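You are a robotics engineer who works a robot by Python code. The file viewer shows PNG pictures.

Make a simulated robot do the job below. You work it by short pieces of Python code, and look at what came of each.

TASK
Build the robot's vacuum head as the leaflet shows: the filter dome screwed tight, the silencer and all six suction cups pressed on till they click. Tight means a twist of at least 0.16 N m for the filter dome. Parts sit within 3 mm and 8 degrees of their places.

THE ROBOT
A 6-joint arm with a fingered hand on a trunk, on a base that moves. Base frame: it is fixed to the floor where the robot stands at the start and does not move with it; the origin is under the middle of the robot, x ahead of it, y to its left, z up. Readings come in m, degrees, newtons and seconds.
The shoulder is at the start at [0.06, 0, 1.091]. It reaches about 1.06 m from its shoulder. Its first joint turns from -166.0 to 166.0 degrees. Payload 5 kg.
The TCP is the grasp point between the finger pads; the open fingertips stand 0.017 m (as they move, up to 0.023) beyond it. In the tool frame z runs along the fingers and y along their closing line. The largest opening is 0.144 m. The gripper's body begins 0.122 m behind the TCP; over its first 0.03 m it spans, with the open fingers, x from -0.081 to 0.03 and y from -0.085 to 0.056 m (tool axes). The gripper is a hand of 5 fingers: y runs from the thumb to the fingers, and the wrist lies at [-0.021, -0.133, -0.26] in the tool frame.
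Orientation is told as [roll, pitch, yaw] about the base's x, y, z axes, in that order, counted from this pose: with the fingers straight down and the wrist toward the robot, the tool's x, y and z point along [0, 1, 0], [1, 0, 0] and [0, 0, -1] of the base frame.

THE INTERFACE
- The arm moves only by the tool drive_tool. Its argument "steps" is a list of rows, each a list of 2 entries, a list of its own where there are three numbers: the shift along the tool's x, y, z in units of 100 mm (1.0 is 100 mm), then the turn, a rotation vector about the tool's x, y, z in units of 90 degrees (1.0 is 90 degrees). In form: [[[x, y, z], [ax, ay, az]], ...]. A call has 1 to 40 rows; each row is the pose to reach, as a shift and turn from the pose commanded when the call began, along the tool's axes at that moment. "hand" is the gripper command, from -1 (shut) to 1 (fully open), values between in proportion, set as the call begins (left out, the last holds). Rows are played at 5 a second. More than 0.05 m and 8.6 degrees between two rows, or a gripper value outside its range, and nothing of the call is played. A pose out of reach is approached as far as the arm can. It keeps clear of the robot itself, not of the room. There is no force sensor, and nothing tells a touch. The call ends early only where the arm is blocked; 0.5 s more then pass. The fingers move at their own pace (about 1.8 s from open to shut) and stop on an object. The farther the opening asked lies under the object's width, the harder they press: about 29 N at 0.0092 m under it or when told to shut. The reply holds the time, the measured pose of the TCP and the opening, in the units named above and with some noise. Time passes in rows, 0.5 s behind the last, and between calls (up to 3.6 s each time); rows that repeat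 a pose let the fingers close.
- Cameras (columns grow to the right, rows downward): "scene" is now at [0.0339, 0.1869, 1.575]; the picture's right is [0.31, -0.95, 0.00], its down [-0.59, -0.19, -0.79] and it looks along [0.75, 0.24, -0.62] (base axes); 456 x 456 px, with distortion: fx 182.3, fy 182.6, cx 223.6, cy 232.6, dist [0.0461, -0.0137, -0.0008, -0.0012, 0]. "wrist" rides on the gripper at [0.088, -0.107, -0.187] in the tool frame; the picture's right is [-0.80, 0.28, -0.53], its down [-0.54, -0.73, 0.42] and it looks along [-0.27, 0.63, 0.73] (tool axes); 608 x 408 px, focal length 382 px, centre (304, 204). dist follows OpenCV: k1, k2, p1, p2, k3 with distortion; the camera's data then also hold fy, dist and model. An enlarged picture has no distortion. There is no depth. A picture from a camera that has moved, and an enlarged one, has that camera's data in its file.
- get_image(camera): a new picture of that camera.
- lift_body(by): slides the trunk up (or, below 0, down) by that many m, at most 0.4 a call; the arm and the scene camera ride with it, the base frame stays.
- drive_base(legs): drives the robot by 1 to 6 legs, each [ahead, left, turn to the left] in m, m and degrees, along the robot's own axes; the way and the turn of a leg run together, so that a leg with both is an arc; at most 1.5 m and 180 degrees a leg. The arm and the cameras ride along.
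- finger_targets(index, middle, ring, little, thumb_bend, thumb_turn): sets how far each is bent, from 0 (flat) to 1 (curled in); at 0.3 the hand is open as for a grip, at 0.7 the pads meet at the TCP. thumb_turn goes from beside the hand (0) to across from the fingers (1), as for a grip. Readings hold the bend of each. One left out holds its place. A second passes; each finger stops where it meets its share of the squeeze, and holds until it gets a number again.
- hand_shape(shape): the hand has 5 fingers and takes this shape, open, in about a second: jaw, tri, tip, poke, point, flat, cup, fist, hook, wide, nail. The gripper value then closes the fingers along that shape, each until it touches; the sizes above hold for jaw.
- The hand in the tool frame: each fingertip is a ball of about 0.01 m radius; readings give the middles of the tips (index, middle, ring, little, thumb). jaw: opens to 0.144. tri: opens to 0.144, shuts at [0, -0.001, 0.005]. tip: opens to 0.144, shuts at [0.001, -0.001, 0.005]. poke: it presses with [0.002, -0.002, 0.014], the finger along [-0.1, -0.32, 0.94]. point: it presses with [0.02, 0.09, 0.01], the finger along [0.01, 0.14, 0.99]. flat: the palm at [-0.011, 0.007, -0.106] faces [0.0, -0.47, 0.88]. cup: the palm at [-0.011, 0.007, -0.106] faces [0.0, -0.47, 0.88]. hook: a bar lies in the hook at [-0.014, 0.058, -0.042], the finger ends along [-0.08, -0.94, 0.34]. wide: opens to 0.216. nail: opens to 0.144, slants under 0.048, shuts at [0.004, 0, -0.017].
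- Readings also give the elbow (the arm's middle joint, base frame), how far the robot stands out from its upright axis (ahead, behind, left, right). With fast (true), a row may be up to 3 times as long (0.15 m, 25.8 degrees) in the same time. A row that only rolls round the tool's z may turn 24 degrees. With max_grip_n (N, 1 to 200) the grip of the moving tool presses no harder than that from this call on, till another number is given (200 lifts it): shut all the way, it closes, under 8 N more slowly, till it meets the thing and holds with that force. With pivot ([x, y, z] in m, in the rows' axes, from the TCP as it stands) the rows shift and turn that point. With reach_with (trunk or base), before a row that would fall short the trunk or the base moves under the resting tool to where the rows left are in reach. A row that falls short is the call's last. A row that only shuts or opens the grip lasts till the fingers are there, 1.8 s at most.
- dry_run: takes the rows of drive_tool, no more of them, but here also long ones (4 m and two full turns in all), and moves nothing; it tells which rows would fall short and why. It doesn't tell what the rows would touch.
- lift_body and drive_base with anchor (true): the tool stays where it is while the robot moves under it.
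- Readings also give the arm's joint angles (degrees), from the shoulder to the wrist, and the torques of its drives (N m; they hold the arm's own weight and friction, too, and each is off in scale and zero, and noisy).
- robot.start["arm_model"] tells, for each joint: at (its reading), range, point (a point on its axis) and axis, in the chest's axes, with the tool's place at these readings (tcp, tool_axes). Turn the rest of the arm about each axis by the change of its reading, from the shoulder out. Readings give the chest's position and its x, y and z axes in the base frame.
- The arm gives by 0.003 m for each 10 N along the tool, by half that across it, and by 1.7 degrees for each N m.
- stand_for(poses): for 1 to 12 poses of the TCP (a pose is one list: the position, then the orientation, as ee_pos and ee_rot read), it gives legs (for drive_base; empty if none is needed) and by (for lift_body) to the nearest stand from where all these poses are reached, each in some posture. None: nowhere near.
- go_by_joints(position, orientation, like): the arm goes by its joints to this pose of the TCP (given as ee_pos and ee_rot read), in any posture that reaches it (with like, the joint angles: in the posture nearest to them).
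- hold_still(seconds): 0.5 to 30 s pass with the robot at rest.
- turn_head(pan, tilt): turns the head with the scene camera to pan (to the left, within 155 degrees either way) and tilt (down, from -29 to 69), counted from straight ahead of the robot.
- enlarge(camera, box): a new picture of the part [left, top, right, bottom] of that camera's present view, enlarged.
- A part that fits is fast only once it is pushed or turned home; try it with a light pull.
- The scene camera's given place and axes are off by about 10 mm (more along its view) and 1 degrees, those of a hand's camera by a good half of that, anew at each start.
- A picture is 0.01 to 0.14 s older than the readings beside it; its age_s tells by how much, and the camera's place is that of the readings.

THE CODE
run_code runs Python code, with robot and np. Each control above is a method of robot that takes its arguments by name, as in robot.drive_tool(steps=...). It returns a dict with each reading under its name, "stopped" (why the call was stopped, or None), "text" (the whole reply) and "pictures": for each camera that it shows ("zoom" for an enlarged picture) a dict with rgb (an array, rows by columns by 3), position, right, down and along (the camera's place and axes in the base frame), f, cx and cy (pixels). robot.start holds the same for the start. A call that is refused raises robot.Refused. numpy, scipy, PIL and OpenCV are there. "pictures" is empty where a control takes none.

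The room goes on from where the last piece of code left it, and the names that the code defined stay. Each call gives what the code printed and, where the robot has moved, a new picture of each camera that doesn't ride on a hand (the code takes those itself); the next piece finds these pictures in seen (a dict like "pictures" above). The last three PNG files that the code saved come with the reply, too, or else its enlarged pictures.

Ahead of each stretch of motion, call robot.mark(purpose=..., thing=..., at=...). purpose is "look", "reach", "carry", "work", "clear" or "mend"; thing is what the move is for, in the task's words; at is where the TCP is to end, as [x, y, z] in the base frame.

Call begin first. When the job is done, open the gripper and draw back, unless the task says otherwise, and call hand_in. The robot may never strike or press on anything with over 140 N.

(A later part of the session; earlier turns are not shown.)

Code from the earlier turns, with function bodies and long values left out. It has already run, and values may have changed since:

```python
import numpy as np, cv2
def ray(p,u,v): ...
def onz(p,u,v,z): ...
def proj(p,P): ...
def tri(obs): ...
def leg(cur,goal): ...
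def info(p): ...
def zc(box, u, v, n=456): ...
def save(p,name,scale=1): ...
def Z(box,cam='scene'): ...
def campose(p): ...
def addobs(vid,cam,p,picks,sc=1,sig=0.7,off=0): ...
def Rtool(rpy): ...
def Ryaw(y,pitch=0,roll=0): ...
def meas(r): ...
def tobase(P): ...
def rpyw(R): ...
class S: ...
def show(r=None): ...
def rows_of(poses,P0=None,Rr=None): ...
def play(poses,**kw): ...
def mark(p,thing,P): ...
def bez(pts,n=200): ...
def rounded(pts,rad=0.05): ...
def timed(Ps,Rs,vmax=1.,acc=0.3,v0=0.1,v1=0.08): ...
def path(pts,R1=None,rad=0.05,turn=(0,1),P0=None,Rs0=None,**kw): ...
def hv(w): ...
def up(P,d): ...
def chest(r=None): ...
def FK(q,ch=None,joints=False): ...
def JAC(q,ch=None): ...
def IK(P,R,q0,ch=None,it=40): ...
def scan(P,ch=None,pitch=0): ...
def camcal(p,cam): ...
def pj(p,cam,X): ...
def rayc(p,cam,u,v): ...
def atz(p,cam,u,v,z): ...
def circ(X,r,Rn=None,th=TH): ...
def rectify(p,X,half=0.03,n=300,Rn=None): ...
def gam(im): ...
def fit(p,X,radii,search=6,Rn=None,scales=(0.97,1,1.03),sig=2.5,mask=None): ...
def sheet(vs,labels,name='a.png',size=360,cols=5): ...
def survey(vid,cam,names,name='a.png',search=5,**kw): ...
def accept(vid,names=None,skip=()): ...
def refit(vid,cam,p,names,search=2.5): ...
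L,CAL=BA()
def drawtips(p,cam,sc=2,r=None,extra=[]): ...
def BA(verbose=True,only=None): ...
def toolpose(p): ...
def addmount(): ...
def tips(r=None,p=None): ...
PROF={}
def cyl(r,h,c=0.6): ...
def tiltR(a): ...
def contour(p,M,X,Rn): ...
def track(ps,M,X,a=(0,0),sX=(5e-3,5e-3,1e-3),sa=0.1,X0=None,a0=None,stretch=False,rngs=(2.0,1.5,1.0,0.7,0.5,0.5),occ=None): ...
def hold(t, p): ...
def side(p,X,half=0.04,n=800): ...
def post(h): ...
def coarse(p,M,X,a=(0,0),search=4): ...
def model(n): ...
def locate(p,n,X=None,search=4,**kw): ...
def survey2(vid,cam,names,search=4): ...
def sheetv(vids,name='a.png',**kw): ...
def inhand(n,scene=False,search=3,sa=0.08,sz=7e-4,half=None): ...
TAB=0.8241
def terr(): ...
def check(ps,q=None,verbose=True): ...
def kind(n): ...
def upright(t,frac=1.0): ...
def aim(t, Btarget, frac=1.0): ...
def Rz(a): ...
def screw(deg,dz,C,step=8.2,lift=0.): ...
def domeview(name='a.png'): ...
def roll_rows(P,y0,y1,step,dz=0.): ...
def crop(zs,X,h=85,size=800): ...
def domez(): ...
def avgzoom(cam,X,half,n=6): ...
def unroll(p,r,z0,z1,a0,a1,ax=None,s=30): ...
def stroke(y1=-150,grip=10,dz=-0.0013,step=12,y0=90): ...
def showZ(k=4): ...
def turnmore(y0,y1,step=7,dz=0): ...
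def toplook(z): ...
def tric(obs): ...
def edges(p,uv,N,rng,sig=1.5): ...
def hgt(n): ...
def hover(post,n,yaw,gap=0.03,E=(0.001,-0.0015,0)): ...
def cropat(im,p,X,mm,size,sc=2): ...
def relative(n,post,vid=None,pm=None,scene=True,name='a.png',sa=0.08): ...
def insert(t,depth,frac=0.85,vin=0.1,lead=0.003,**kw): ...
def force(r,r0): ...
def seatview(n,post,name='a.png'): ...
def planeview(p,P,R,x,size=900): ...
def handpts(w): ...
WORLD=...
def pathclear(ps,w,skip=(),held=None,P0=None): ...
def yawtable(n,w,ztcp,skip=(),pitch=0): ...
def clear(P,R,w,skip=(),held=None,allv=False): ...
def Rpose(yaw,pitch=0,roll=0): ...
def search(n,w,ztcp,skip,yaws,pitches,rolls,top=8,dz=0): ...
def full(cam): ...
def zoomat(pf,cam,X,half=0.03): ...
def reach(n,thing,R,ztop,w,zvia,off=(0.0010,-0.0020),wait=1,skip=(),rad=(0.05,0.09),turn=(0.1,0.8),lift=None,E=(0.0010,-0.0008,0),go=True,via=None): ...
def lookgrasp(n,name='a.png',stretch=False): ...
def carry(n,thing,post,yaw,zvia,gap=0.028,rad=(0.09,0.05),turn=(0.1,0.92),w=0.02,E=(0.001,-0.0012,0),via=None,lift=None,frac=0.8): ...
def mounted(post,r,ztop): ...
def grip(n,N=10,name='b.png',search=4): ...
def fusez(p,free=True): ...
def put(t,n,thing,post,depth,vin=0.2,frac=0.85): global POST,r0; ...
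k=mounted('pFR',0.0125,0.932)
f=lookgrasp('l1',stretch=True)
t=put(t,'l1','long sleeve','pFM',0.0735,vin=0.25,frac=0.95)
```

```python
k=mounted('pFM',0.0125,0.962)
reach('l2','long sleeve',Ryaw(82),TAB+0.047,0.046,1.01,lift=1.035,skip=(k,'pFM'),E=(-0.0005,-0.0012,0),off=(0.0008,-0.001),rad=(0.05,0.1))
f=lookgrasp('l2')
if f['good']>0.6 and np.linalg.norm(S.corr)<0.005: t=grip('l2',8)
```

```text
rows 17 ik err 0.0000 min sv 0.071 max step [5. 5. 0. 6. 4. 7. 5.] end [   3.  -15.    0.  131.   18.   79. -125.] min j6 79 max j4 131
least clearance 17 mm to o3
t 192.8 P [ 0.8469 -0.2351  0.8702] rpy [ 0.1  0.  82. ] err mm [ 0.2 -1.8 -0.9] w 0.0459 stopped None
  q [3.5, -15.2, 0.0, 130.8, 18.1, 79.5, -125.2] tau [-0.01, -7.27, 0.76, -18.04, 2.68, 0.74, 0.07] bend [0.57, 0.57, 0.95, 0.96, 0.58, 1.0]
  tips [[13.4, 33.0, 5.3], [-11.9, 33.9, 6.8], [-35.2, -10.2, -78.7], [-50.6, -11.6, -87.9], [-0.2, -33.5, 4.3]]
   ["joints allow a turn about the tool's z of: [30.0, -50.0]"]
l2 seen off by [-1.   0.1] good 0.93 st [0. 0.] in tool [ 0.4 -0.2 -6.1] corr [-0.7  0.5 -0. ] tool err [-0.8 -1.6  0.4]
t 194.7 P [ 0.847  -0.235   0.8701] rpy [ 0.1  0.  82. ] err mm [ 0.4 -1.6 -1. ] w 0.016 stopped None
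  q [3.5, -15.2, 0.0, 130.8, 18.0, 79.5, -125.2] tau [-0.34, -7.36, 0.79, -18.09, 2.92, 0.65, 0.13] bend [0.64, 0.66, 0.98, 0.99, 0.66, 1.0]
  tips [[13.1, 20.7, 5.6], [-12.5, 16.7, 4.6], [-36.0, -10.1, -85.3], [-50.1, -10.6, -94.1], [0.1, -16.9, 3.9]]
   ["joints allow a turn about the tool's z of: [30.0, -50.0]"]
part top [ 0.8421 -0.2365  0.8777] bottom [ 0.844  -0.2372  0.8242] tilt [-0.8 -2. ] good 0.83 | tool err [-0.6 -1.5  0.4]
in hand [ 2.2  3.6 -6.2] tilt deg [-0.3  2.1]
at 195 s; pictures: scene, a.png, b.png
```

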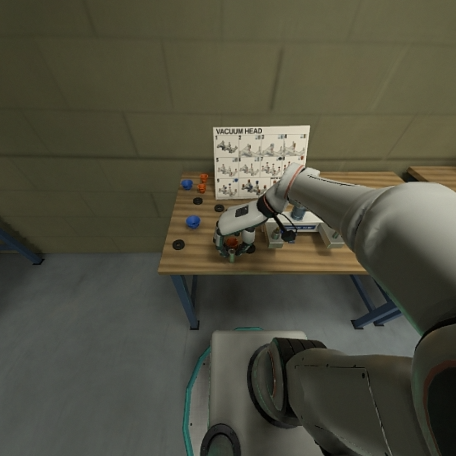

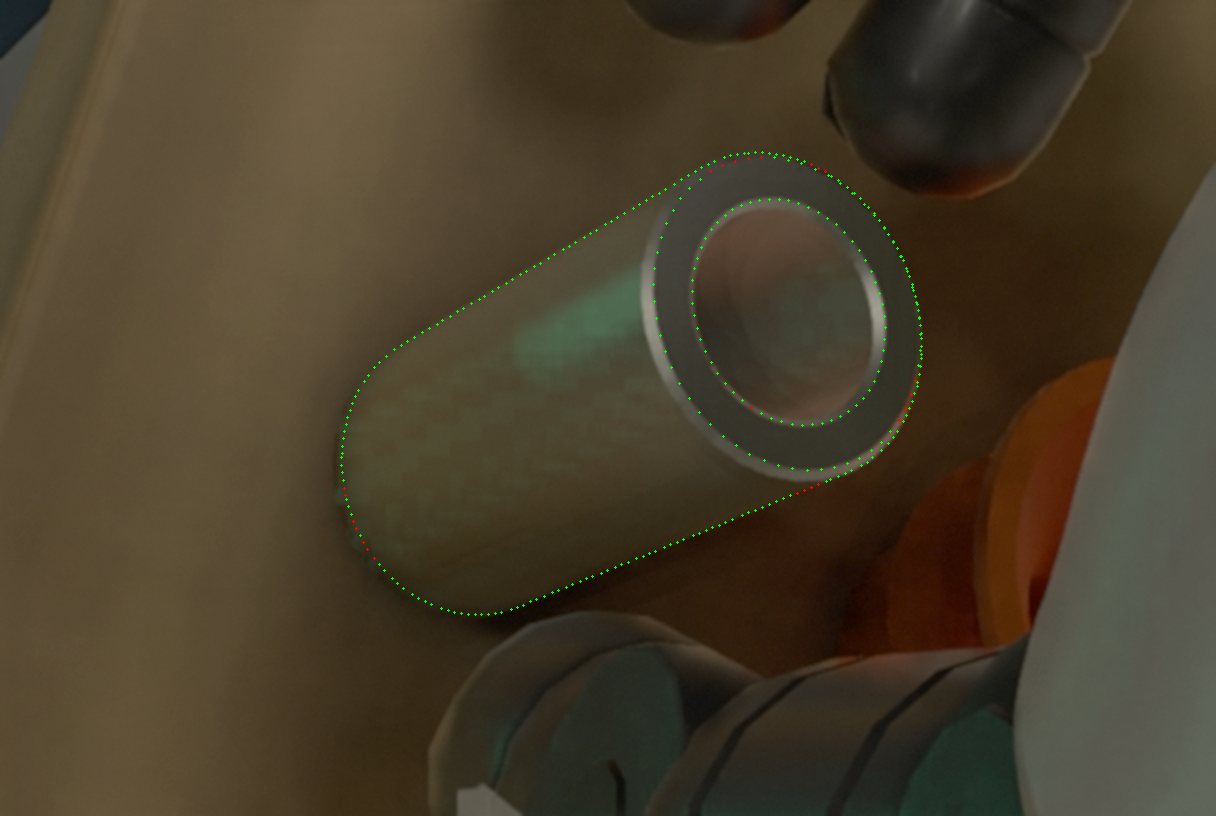

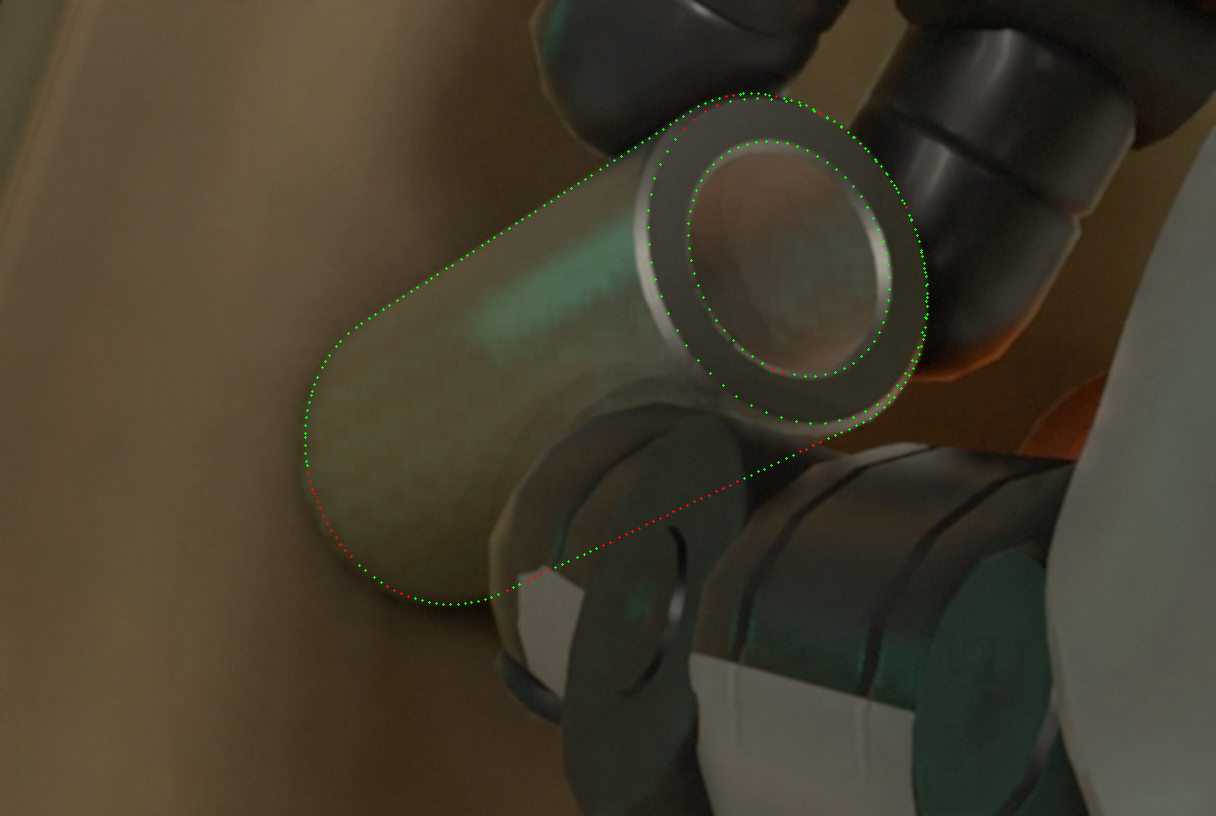

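```python
if carry('l2','long sleeve','pNM',35,1.07,gap=0.03,rad=(0.12,0.03),E=(0.0005,-0.0012,0)): t=relative('l2','pNM')
```

```text
rows 14 ik err 0.0000 min sv 0.089 max step [8. 3. 0. 5. 3. 5. 6.] end [  51.   -5.    0.   95.    5.  106. -121.] min j6 80 max j4 131
least clearance 12 mm to o3
t 198.0 P [ 1.1942 -0.1972  1.0599] rpy [-0.1 -1.7 34.9] err mm [ 1.2 -1.1  0.6] w 0.0154 stopped None
  q [51.4, -4.7, 0.0, 94.9, 5.1, 105.8, -120.8] tau [-0.96, -12.05, 0.79, -19.36, 3.07, 0.6, 0.11] bend [0.65, 0.67, 1.0, 1.0, 0.66, 1.0]
  tips [[12.1, 19.7, 4.4], [-12.7, 16.1, 5.7], [-36.6, -5.7, -92.4], [-52.6, -7.9, -100.5], [-0.9, -17.9, 4.6]]
   ["joints allow a turn about the tool's z of: [60.0, -40.0]"]
part top [ 1.1918 -0.1945  1.0664] bottom [ 1.1904 -0.1954  1.0129] tilt [-1.   1.4] good 0.62 | tool err [1.3 0.2 0.5]
in hand [ 1.3  2.8 -6.5] tilt deg [-1.8  1.7]
scene rel [-2.  -1.6 30.8]
wrist rel [ 0.3  1.1 30.8] post seen off by [ 0.2 -0.4] good 0.89 => rel [ 0.4  1.6 29.5]
at 198 s; pictures: scene, a.png
```

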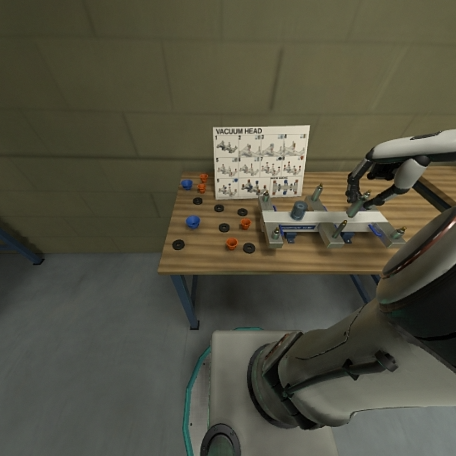

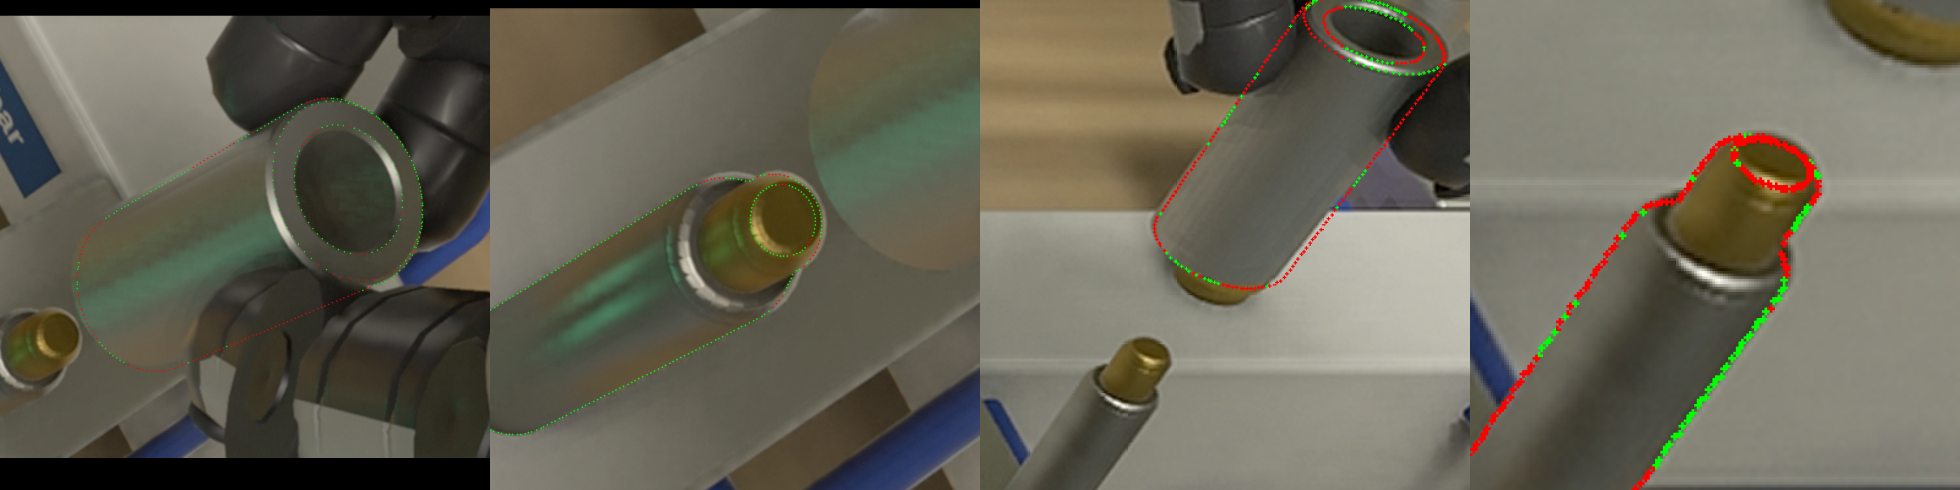

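```python
PROF['pM']=post(75)
for n in ('pFM','pNM'): L[n][2]=0.983;WORLD[n]=(L[n][:2].copy(),0.0075,0.908,0.983)
z=avgzoom('wrist',t['X']-[0,0,0.04],0.035,6)
tt=track(z,PROF['l'],t['X'],(0,0),sX=(5e-3,5e-3,5e-4),sa=0.08,rngs=(1.5,1,.7,.5,.4));B=tt['X']-tt['Rn'][:,2]*0.0535;print(tt['X'],B,np.degrees(tt['a']),tt['good'])
im=tt['vis'][0].astype(float);im=np.clip((im-60)*1.8,0,255).astype(np.uint8);save(im,'a.png')
zw=avgzoom('wrist',L['pNM']-[0,0,0.03],0.03,3);fw=locate(zw,'pNM');print(fw['X'],fw['good'],B-fw['X']);save(fw['big'],'b.png')
```

```text
[ 1.1918 -0.1946  1.0665] [ 1.1905 -0.1957  1.0131] [-1.1593  1.3367] 0.6374622356495468
[ 1.1901 -0.1963  0.983 ] 0.862453531598513 [0.0004 0.0006 0.0301]
at 198 s; pictures: a.png, b.png
```

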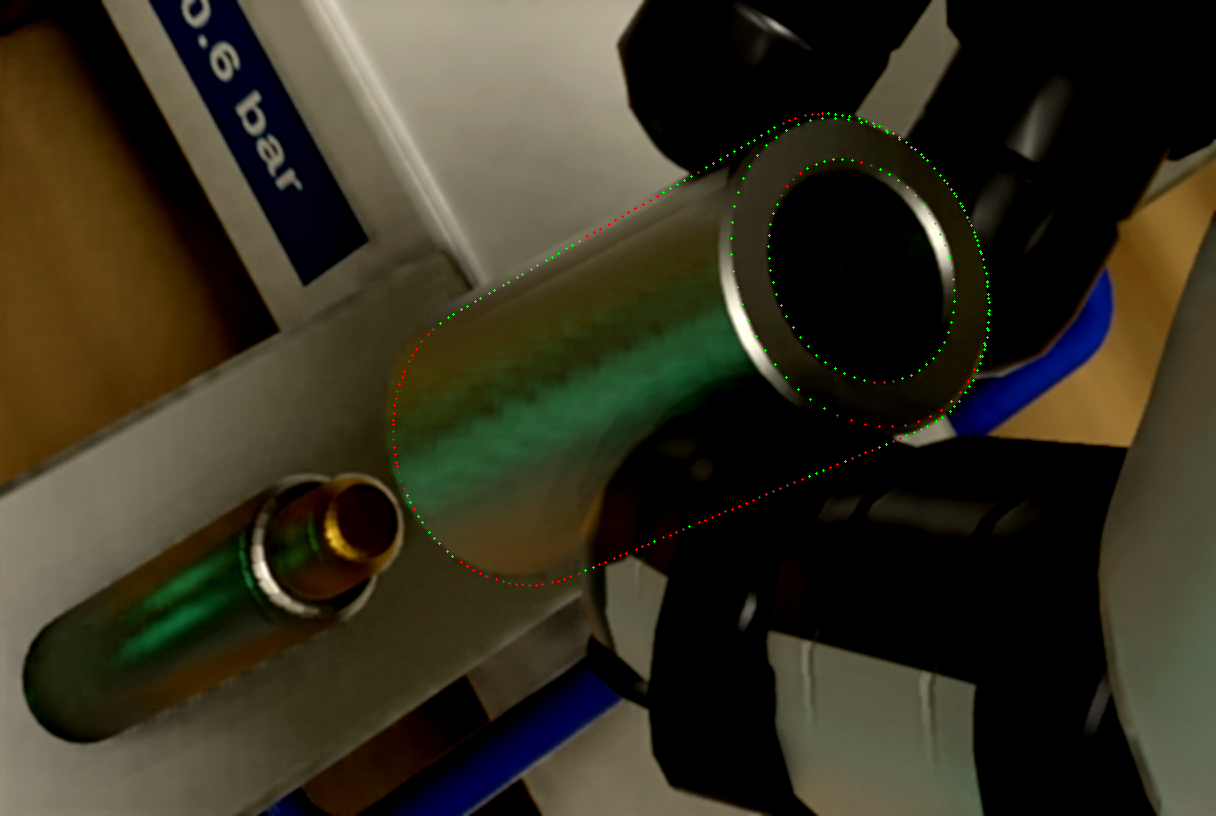

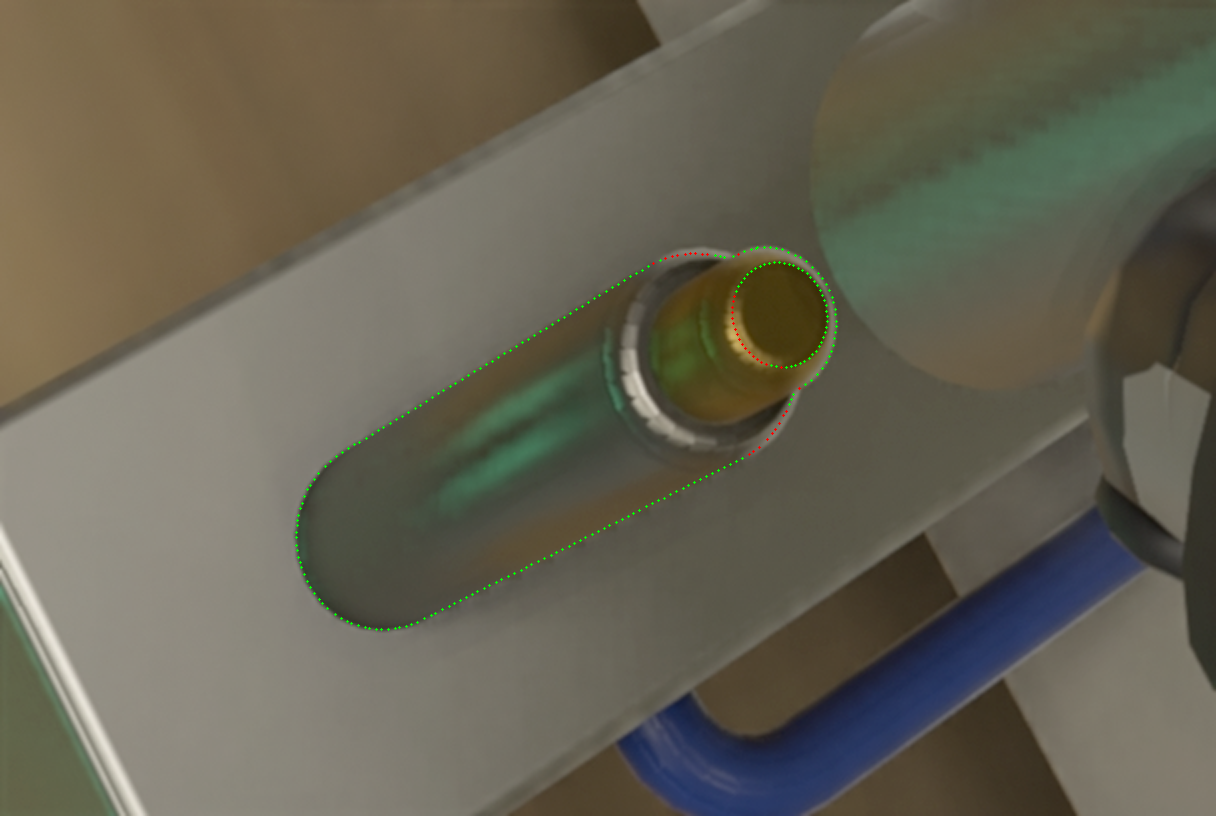

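```python
t['Rn']=tiltR(np.radians([-1.4,1.8]));t['B']=B+[-0.0005,-0.00035,0];t['rel']=np.array([-0.0003,0.0003,0.0296]);t['post']=t['B']-t['rel']
t=put(t,'l2','long sleeve','pNM',0.0745,vin=0.25,frac=0.9)
```

```text
t 200.4 P [ 1.193  -0.1984  0.955 ] rpy [-2.4 -1.7 34.9] err mm [ 1.  -1.  -0.3] w 0.0157 stopped None
  q [51.4, -6.0, 0.0, 110.5, 14.1, 88.8, -123.9] tau [-0.88, -10.85, 0.47, -18.57, 2.79, 0.42, 0.05] bend [0.65, 0.66, 1.0, 1.0, 0.66, 1.0]
  tips [[12.4, 19.9, 5.5], [-13.2, 16.4, 6.3], [-36.6, -5.7, -92.4], [-52.6, -7.9, -100.5], [-0.9, -17.9, 4.6]]
   ["joints allow a turn about the tool's z of: [50.0, -40.0]"]
force [ 0.0535  0.1692 -2.3492]
part top [ 1.1898 -0.1953  0.9621] bottom [ 1.1892 -0.1964  0.9086] tilt [-1.2  0.6] good 0.77 | tool err [0.7 0.5 0.4]
in hand [ 1.2  3.2 -6.3] tilt deg [-3.4  2.3]
bottom rel. to post top [ -1.1  -0.1 -74.9]
at 200 s; pictures: scene, a.png
```

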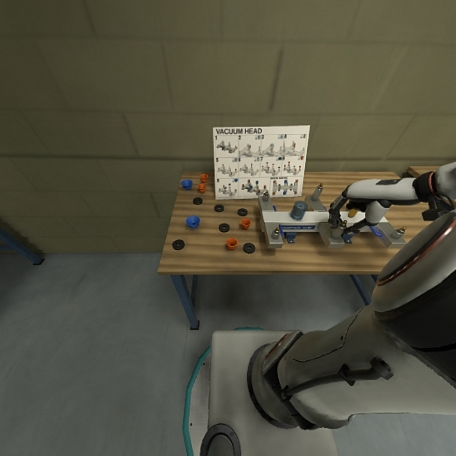

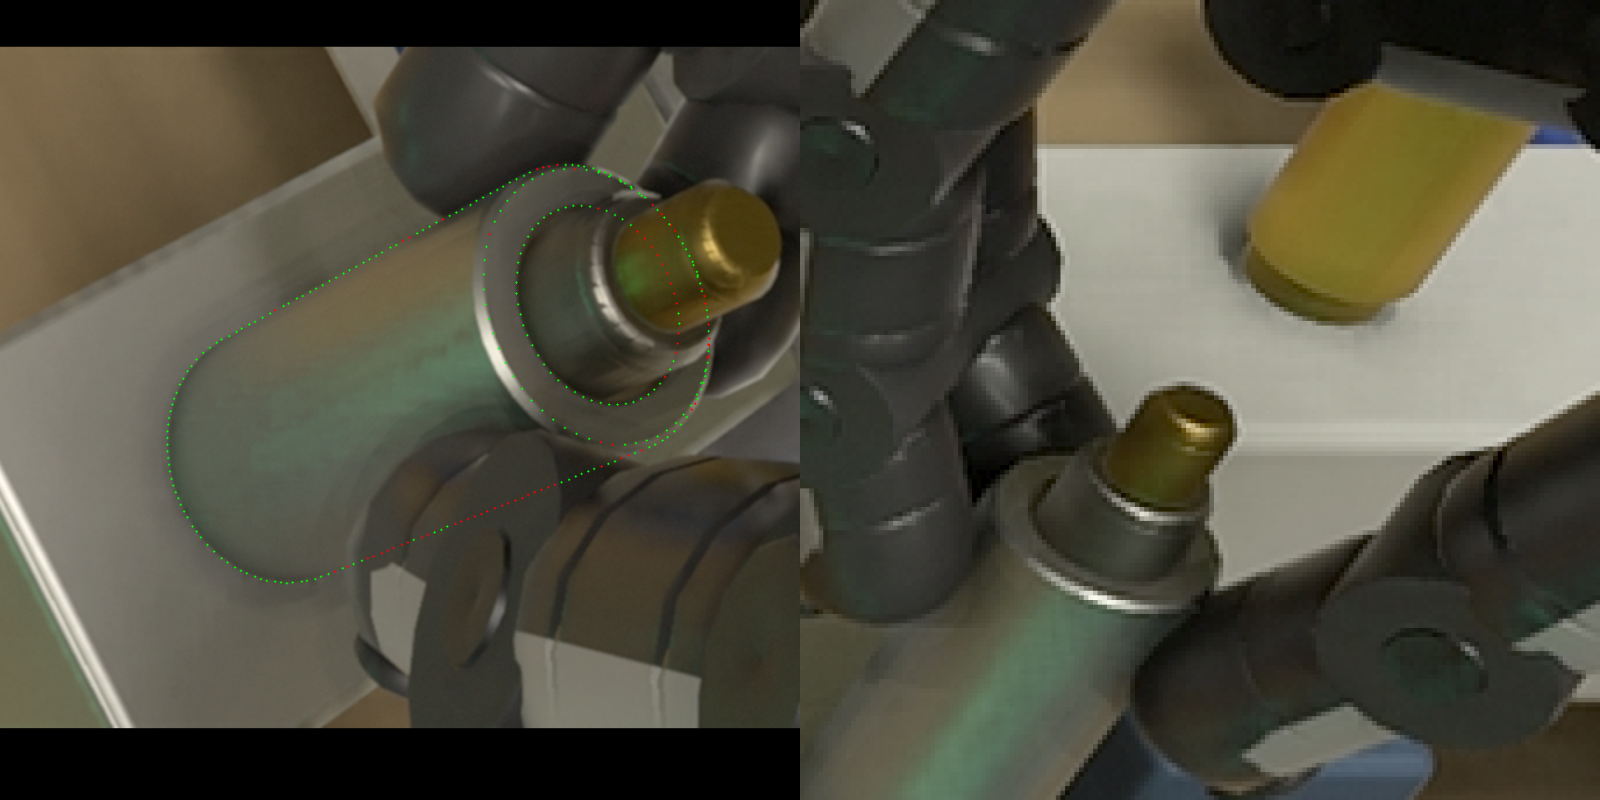

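```python
k=mounted('pNM',0.0125,0.962)
PROF['w']=dict(prof=[(22.1,0),(22.7,-.6),(22.7,-7.4),(22.1,-8)],top=[8.5,22.1])
def reach(n,thing,R,ztop,w,zvia,off=(0.0010,-0.0020),wait=1,skip=(),rad=(0.05,0.09),turn=(0.1,0.8),lift=None,E=(0.0,-0.001,0),go=True,via=None,soft=0,cmin=0.004):
    G=np.r_[L[n][:2],ztop]-R@[off[0],off[1],0.005]*[1,1,0]-np.array(E)
    z1=zvia if lift is None else lift
    pts=[np.r_[S.P[:2],z1]]+(via or [])+[np.r_[G[:2],zvia],up(G,soft)]
    ps=[(S.P,S.R)]*wait+path(pts,R,rad=[rad[0]]+[0.08]*len(via or [])+[rad[1]],turn=turn,v1=0.1 if soft else 0.08)
    if soft: ps+=[(up(G,soft*0.35),R),(G,R)]
    assert check(ps);c=pathclear(ps[wait+1:],w,(n,)+tuple(skip),P0=ps[wait])
    S.off=np.array([off[0],off[1],0])
    if go and c>cmin:
        mark('reach',thing,G);play(ps,hand=hv(w));S.free=not soft;show();return True
    print('NOT MOVED');return False
if reach('w2','washer',Rpose(45,2),TAB+0.015,0.060,1.0,lift=1.035,skip=(k,'pNM'),off=(0.0008,-0.0008),rad=(0.05,0.1),soft=0.006):
    f=lookgrasp('w2',stretch=True)
    zs=zoomat(full('scene'),'scene',S.P,0.05);save(cropat(gam(zs['rgb']),zs,S.P,65,900,1),'b.png')
```

```text
rows 20 ik err 0.0000 min sv 0.060 max step [6. 4. 0. 4. 4. 6. 6.] end [ -5.  17.   0. 100.  29.  44. -78.] min j6 44 max j4 110
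least clearance 15 mm to plate
t 206.0 P [0.7996 0.0426 0.8389] rpy [ 0.2 -1.8 45.1] err mm [ 1.5 -0.3 -0.2] w 0.0596 stopped None
  q [-5.2, 16.9, 0.0, 100.3, 28.9, 44.7, -78.4] tau [-1.68, -17.64, 0.66, -18.59, 1.62, -0.56, 0.09] bend [0.53, 0.53, 0.95, 0.96, 0.53, 1.0]
  tips [[11.3, 39.9, 5.6], [-13.2, 40.6, 6.2], [-35.2, -10.1, -78.8], [-51.9, -11.5, -88.1], [-0.3, -42.3, 4.2]]
   ["joints allow a turn about the tool's z of: [20.0, -80.0]"]
w2 seen off by [-1.6  0.7] good 0.86 st [0.0953 0.0081] in tool [ 1.9 -1.4  8.1] corr [-0.4 -1.1  0. ] tool err [-1.2  0.8  1.2]
at 206 s; pictures: scene, a.png, b.png
```

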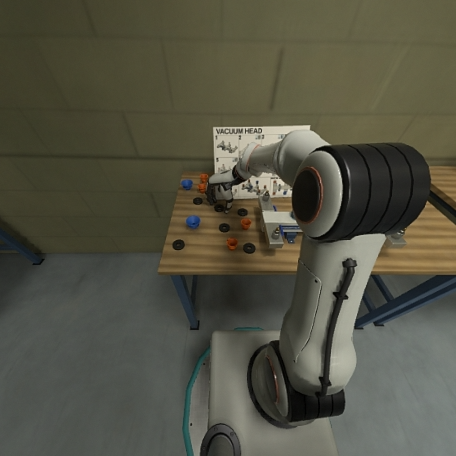

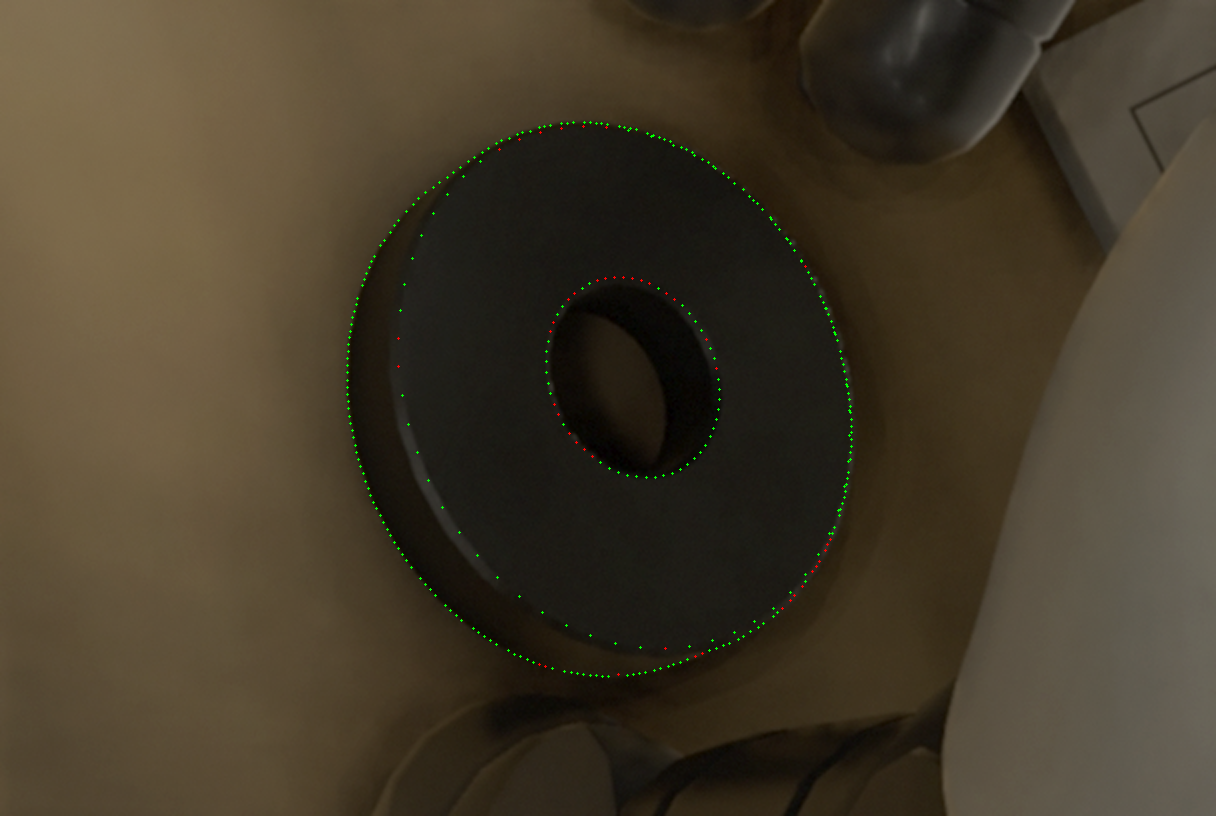

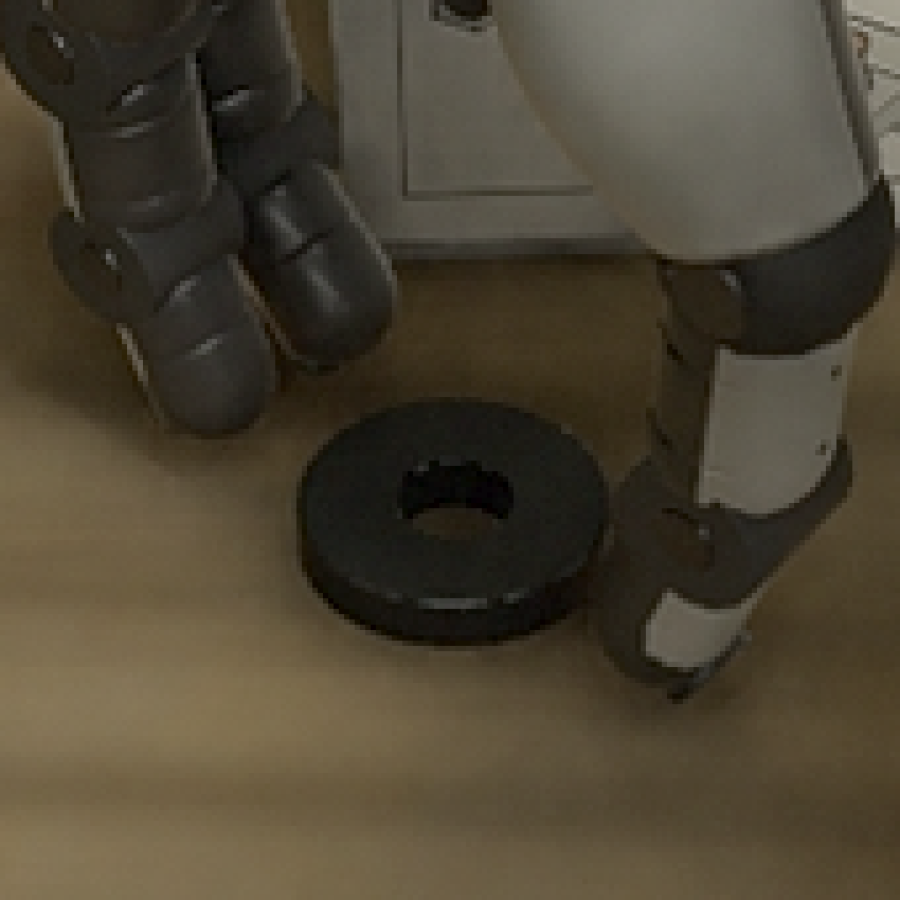

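```python
PROF['w']=dict(prof=[(22.3,0),(22.9,-.6),(22.9,-8.0),(22.3,-8.6)],top=[8.5,22.3])
t=grip('w2',8)
zs=zoomat(full('scene'),'scene',S.P,0.05);save(cropat(gam(zs['rgb']),zs,S.P,65,900,1),'c.png')
```

```text
t 207.5 P [0.7992 0.0426 0.8391] rpy [ 0.1 -1.8 45.1] err mm [ 1.1 -0.3 -0. ] w 0.0321 stopped None
  q [-5.2, 16.9, 0.0, 100.3, 28.9, 44.7, -78.4] tau [-0.38, -17.59, 0.19, -18.06, 1.75, -0.66, 0.05] bend [0.62, 0.63, 0.95, 0.96, 0.58, 1.0]
  tips [[12.9, 23.5, 6.5], [-13.2, 23.5, 6.2], [-35.2, -10.1, -78.8], [-51.9, -11.5, -88.1], [0.8, -34.1, 5.7]]
   ["joints allow a turn about the tool's z of: [20.0, -80.0]"]
part top [0.7988 0.04   0.8324] bottom [0.7987 0.0399 0.8238] tilt [-0.7  0.2] good 0.69 | tool err [-1.5  0.8  1.4]
in hand [ 1.1 -4.4  8. ] tilt deg [-0.5  2.3]
at 207 s; pictures: scene, b.png, c.png
```

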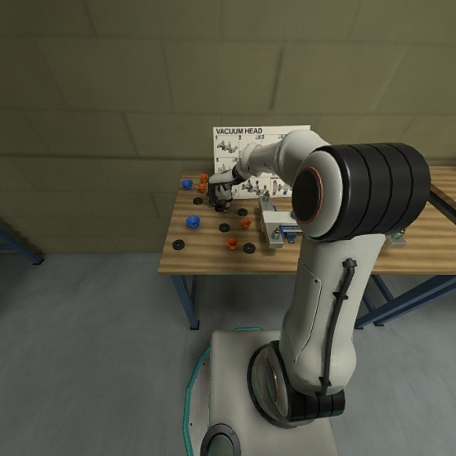

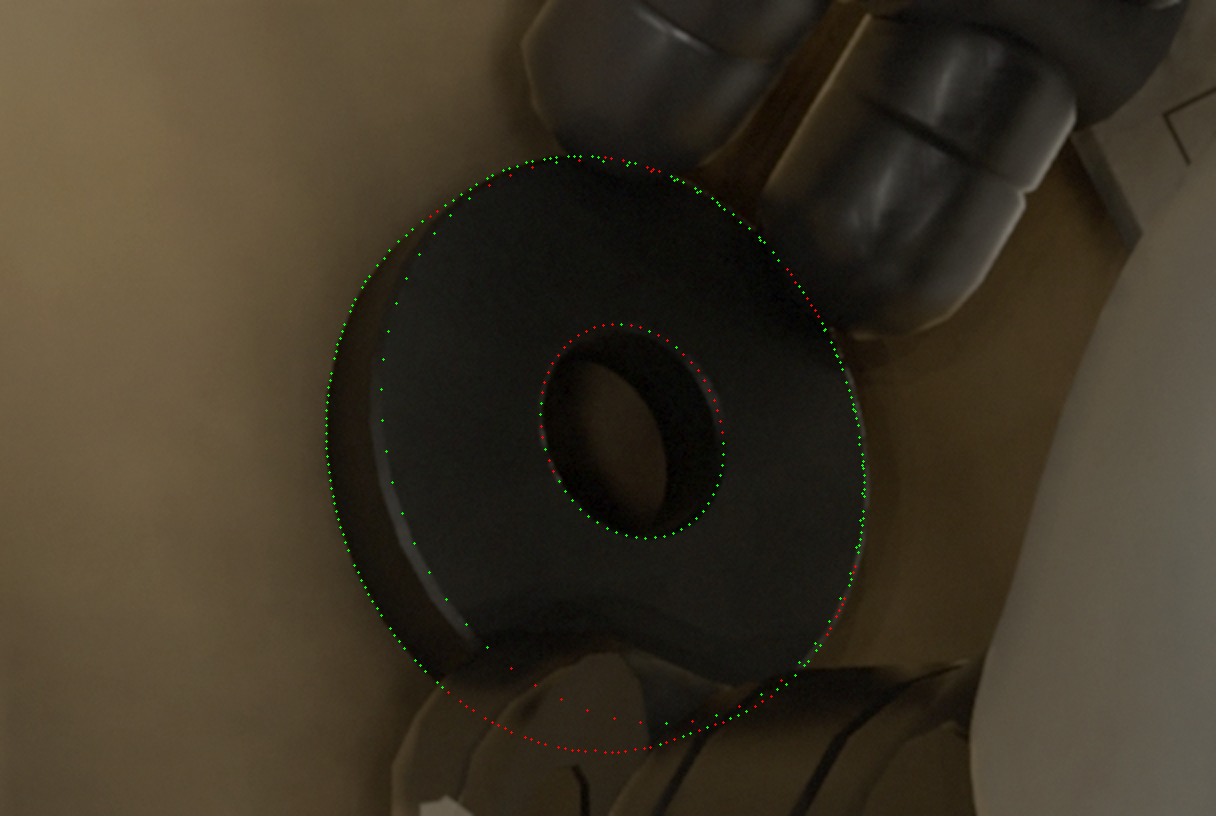

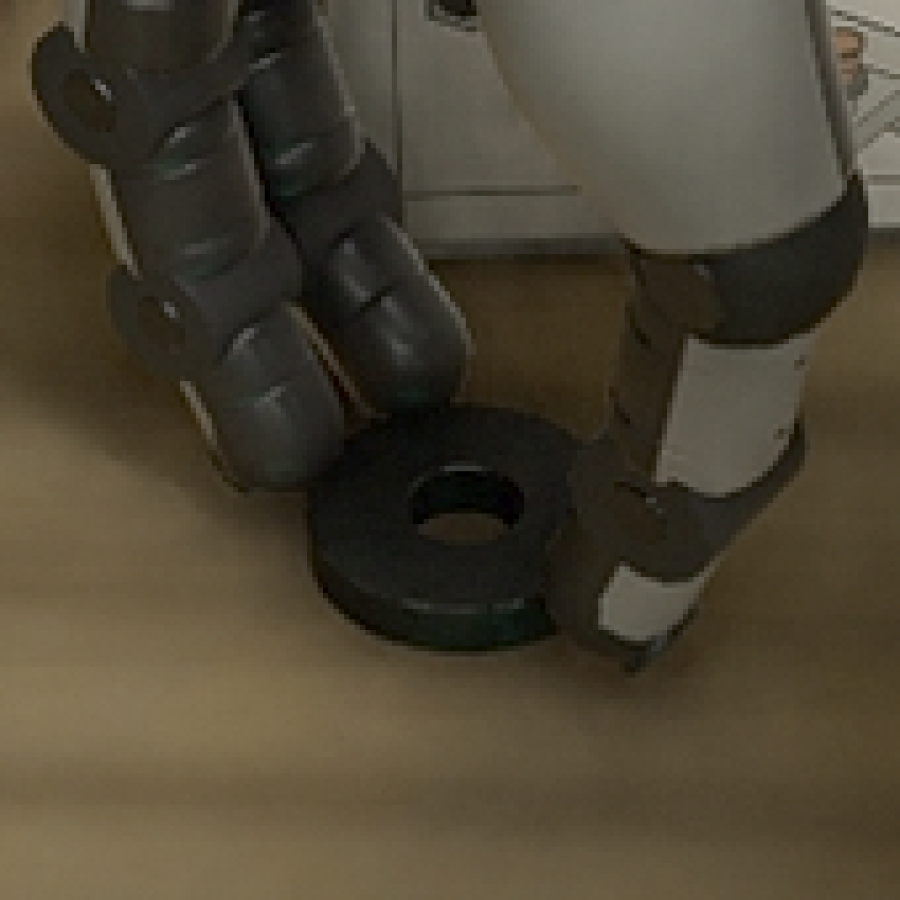

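```python
mark('carry','washer',up(S.P,0.012))
play(path([up(S.P,0.012)],vmax=0.15,v0=0.05));S.free=True;show()
t=inhand('w2',sz=2e-3);save(t['vis'][0],'a.png')
zs=zoomat(full('scene'),'scene',S.P,0.05);save(cropat(gam(zs['rgb']),zs,S.P,65,900,1),'c.png')
```

```text
t 208.5 P [0.7996 0.0425 0.8492] rpy [ 0.2 -1.9 45.1] err mm [ 1.5 -0.4 -1.9] w 0.0186 stopped None
  q [-5.2, 16.3, 0.0, 99.7, 27.7, 45.9, -77.5] tau [-0.17, -18.0, 0.67, -19.92, 1.85, -0.56, 0.08] bend [0.67, 0.66, 0.96, 0.97, 0.64, 1.0]
  tips [[13.5, 15.8, 4.4], [-12.9, 16.4, 5.3], [-34.5, -10.3, -81.3], [-52.4, -12.0, -88.5], [0.2, -20.5, 3.9]]
   ["joints allow a turn about the tool's z of: [20.0, -80.0]"]
part top [0.7996 0.0373 0.8411] bottom [0.7998 0.0373 0.8325] tilt [ 0.1 -1.3] good 0.43 | tool err [ 0.9 -0.3 -0. ]
in hand [ 3.3 -4.6  9.8] tilt deg [1.3 2.8]
at 209 s; pictures: scene, a.png, c.png
```

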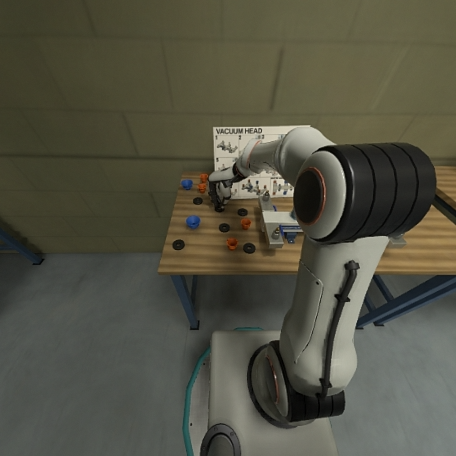

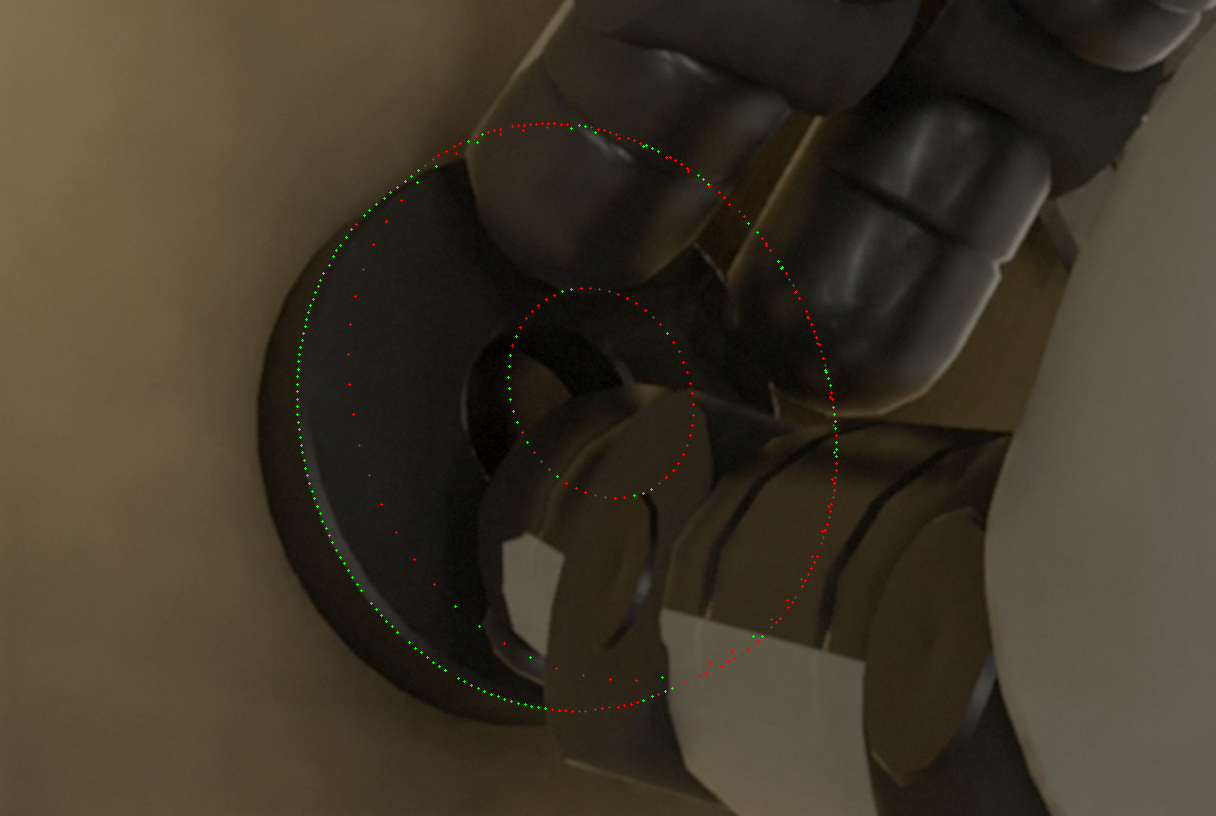

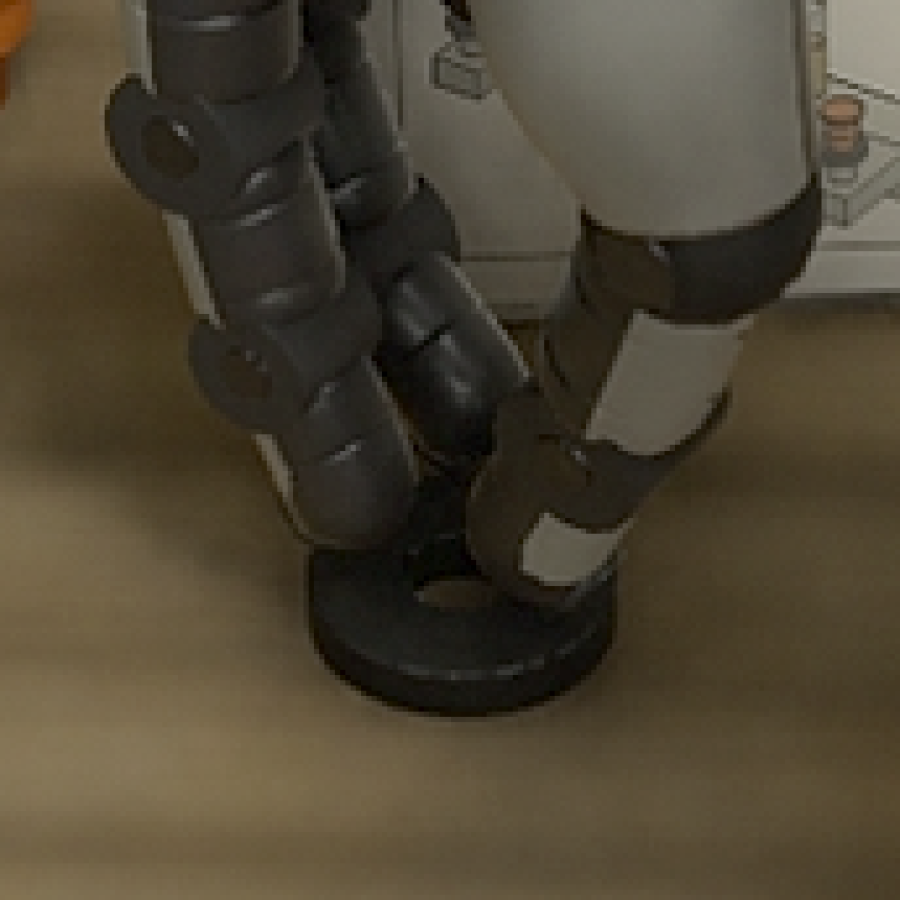

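```python
r_up=S.r
L['w2'][:2]=[0.8000,0.0393];WORLD['w2']=(L['w2'][:2].copy(),0.023,TAB,TAB+0.0086)
G=np.r_[S.P[:2]+[0.0012,-0.0015],TAB+0.011]
mark('mend','washer',G)
play([(up(S.P,0.002),S.R),(up(np.r_[G[:2],S.P[2]],0.002),S.R),(up(G,0.011),S.R),(up(G,0.005),S.R),(up(G,0.0015),S.R),(G,S.R)],hand=hv(0.060));S.free=False;show();print('force',force(S.r,r_up))
f=lookgrasp('w2')
zs=avgzoom('scene',S.P,0.05,4);save(cropat(gam(zs['rgb']),zs,S.P,65,900,1),'c.png')
```

```text
t 210.4 P [0.8008 0.0409 0.8386] rpy [ 0.  -1.5 45.1] err mm [ 1.5 -0.5  3.5] w 0.0592 stopped None
  q [-5.1, 16.8, 0.0, 100.5, 28.5, 44.7, -78.2] tau [-1.47, -14.26, 0.58, -15.51, 1.03, -0.46, 0.04] bend [0.53, 0.53, 0.95, 0.96, 0.55, 1.0]
  tips [[11.9, 39.6, 5.0], [-13.6, 39.5, 6.1], [-34.4, -9.6, -79.4], [-51.3, -12.0, -87.5], [0.0, -41.6, 4.2]]
   ["joints allow a turn about the tool's z of: [20.0, -80.0]"]
force [-0.9613 -0.228  -7.5731]
w2 seen off by [-1.4 -1.4] good 0.82 st [ 0. -0.] in tool [ 2.8 -1.6  7.1] corr [-0.9 -2.   0. ] tool err [ 0.3 -0.5  4.7]
at 210 s; pictures: scene, a.png, c.png
```

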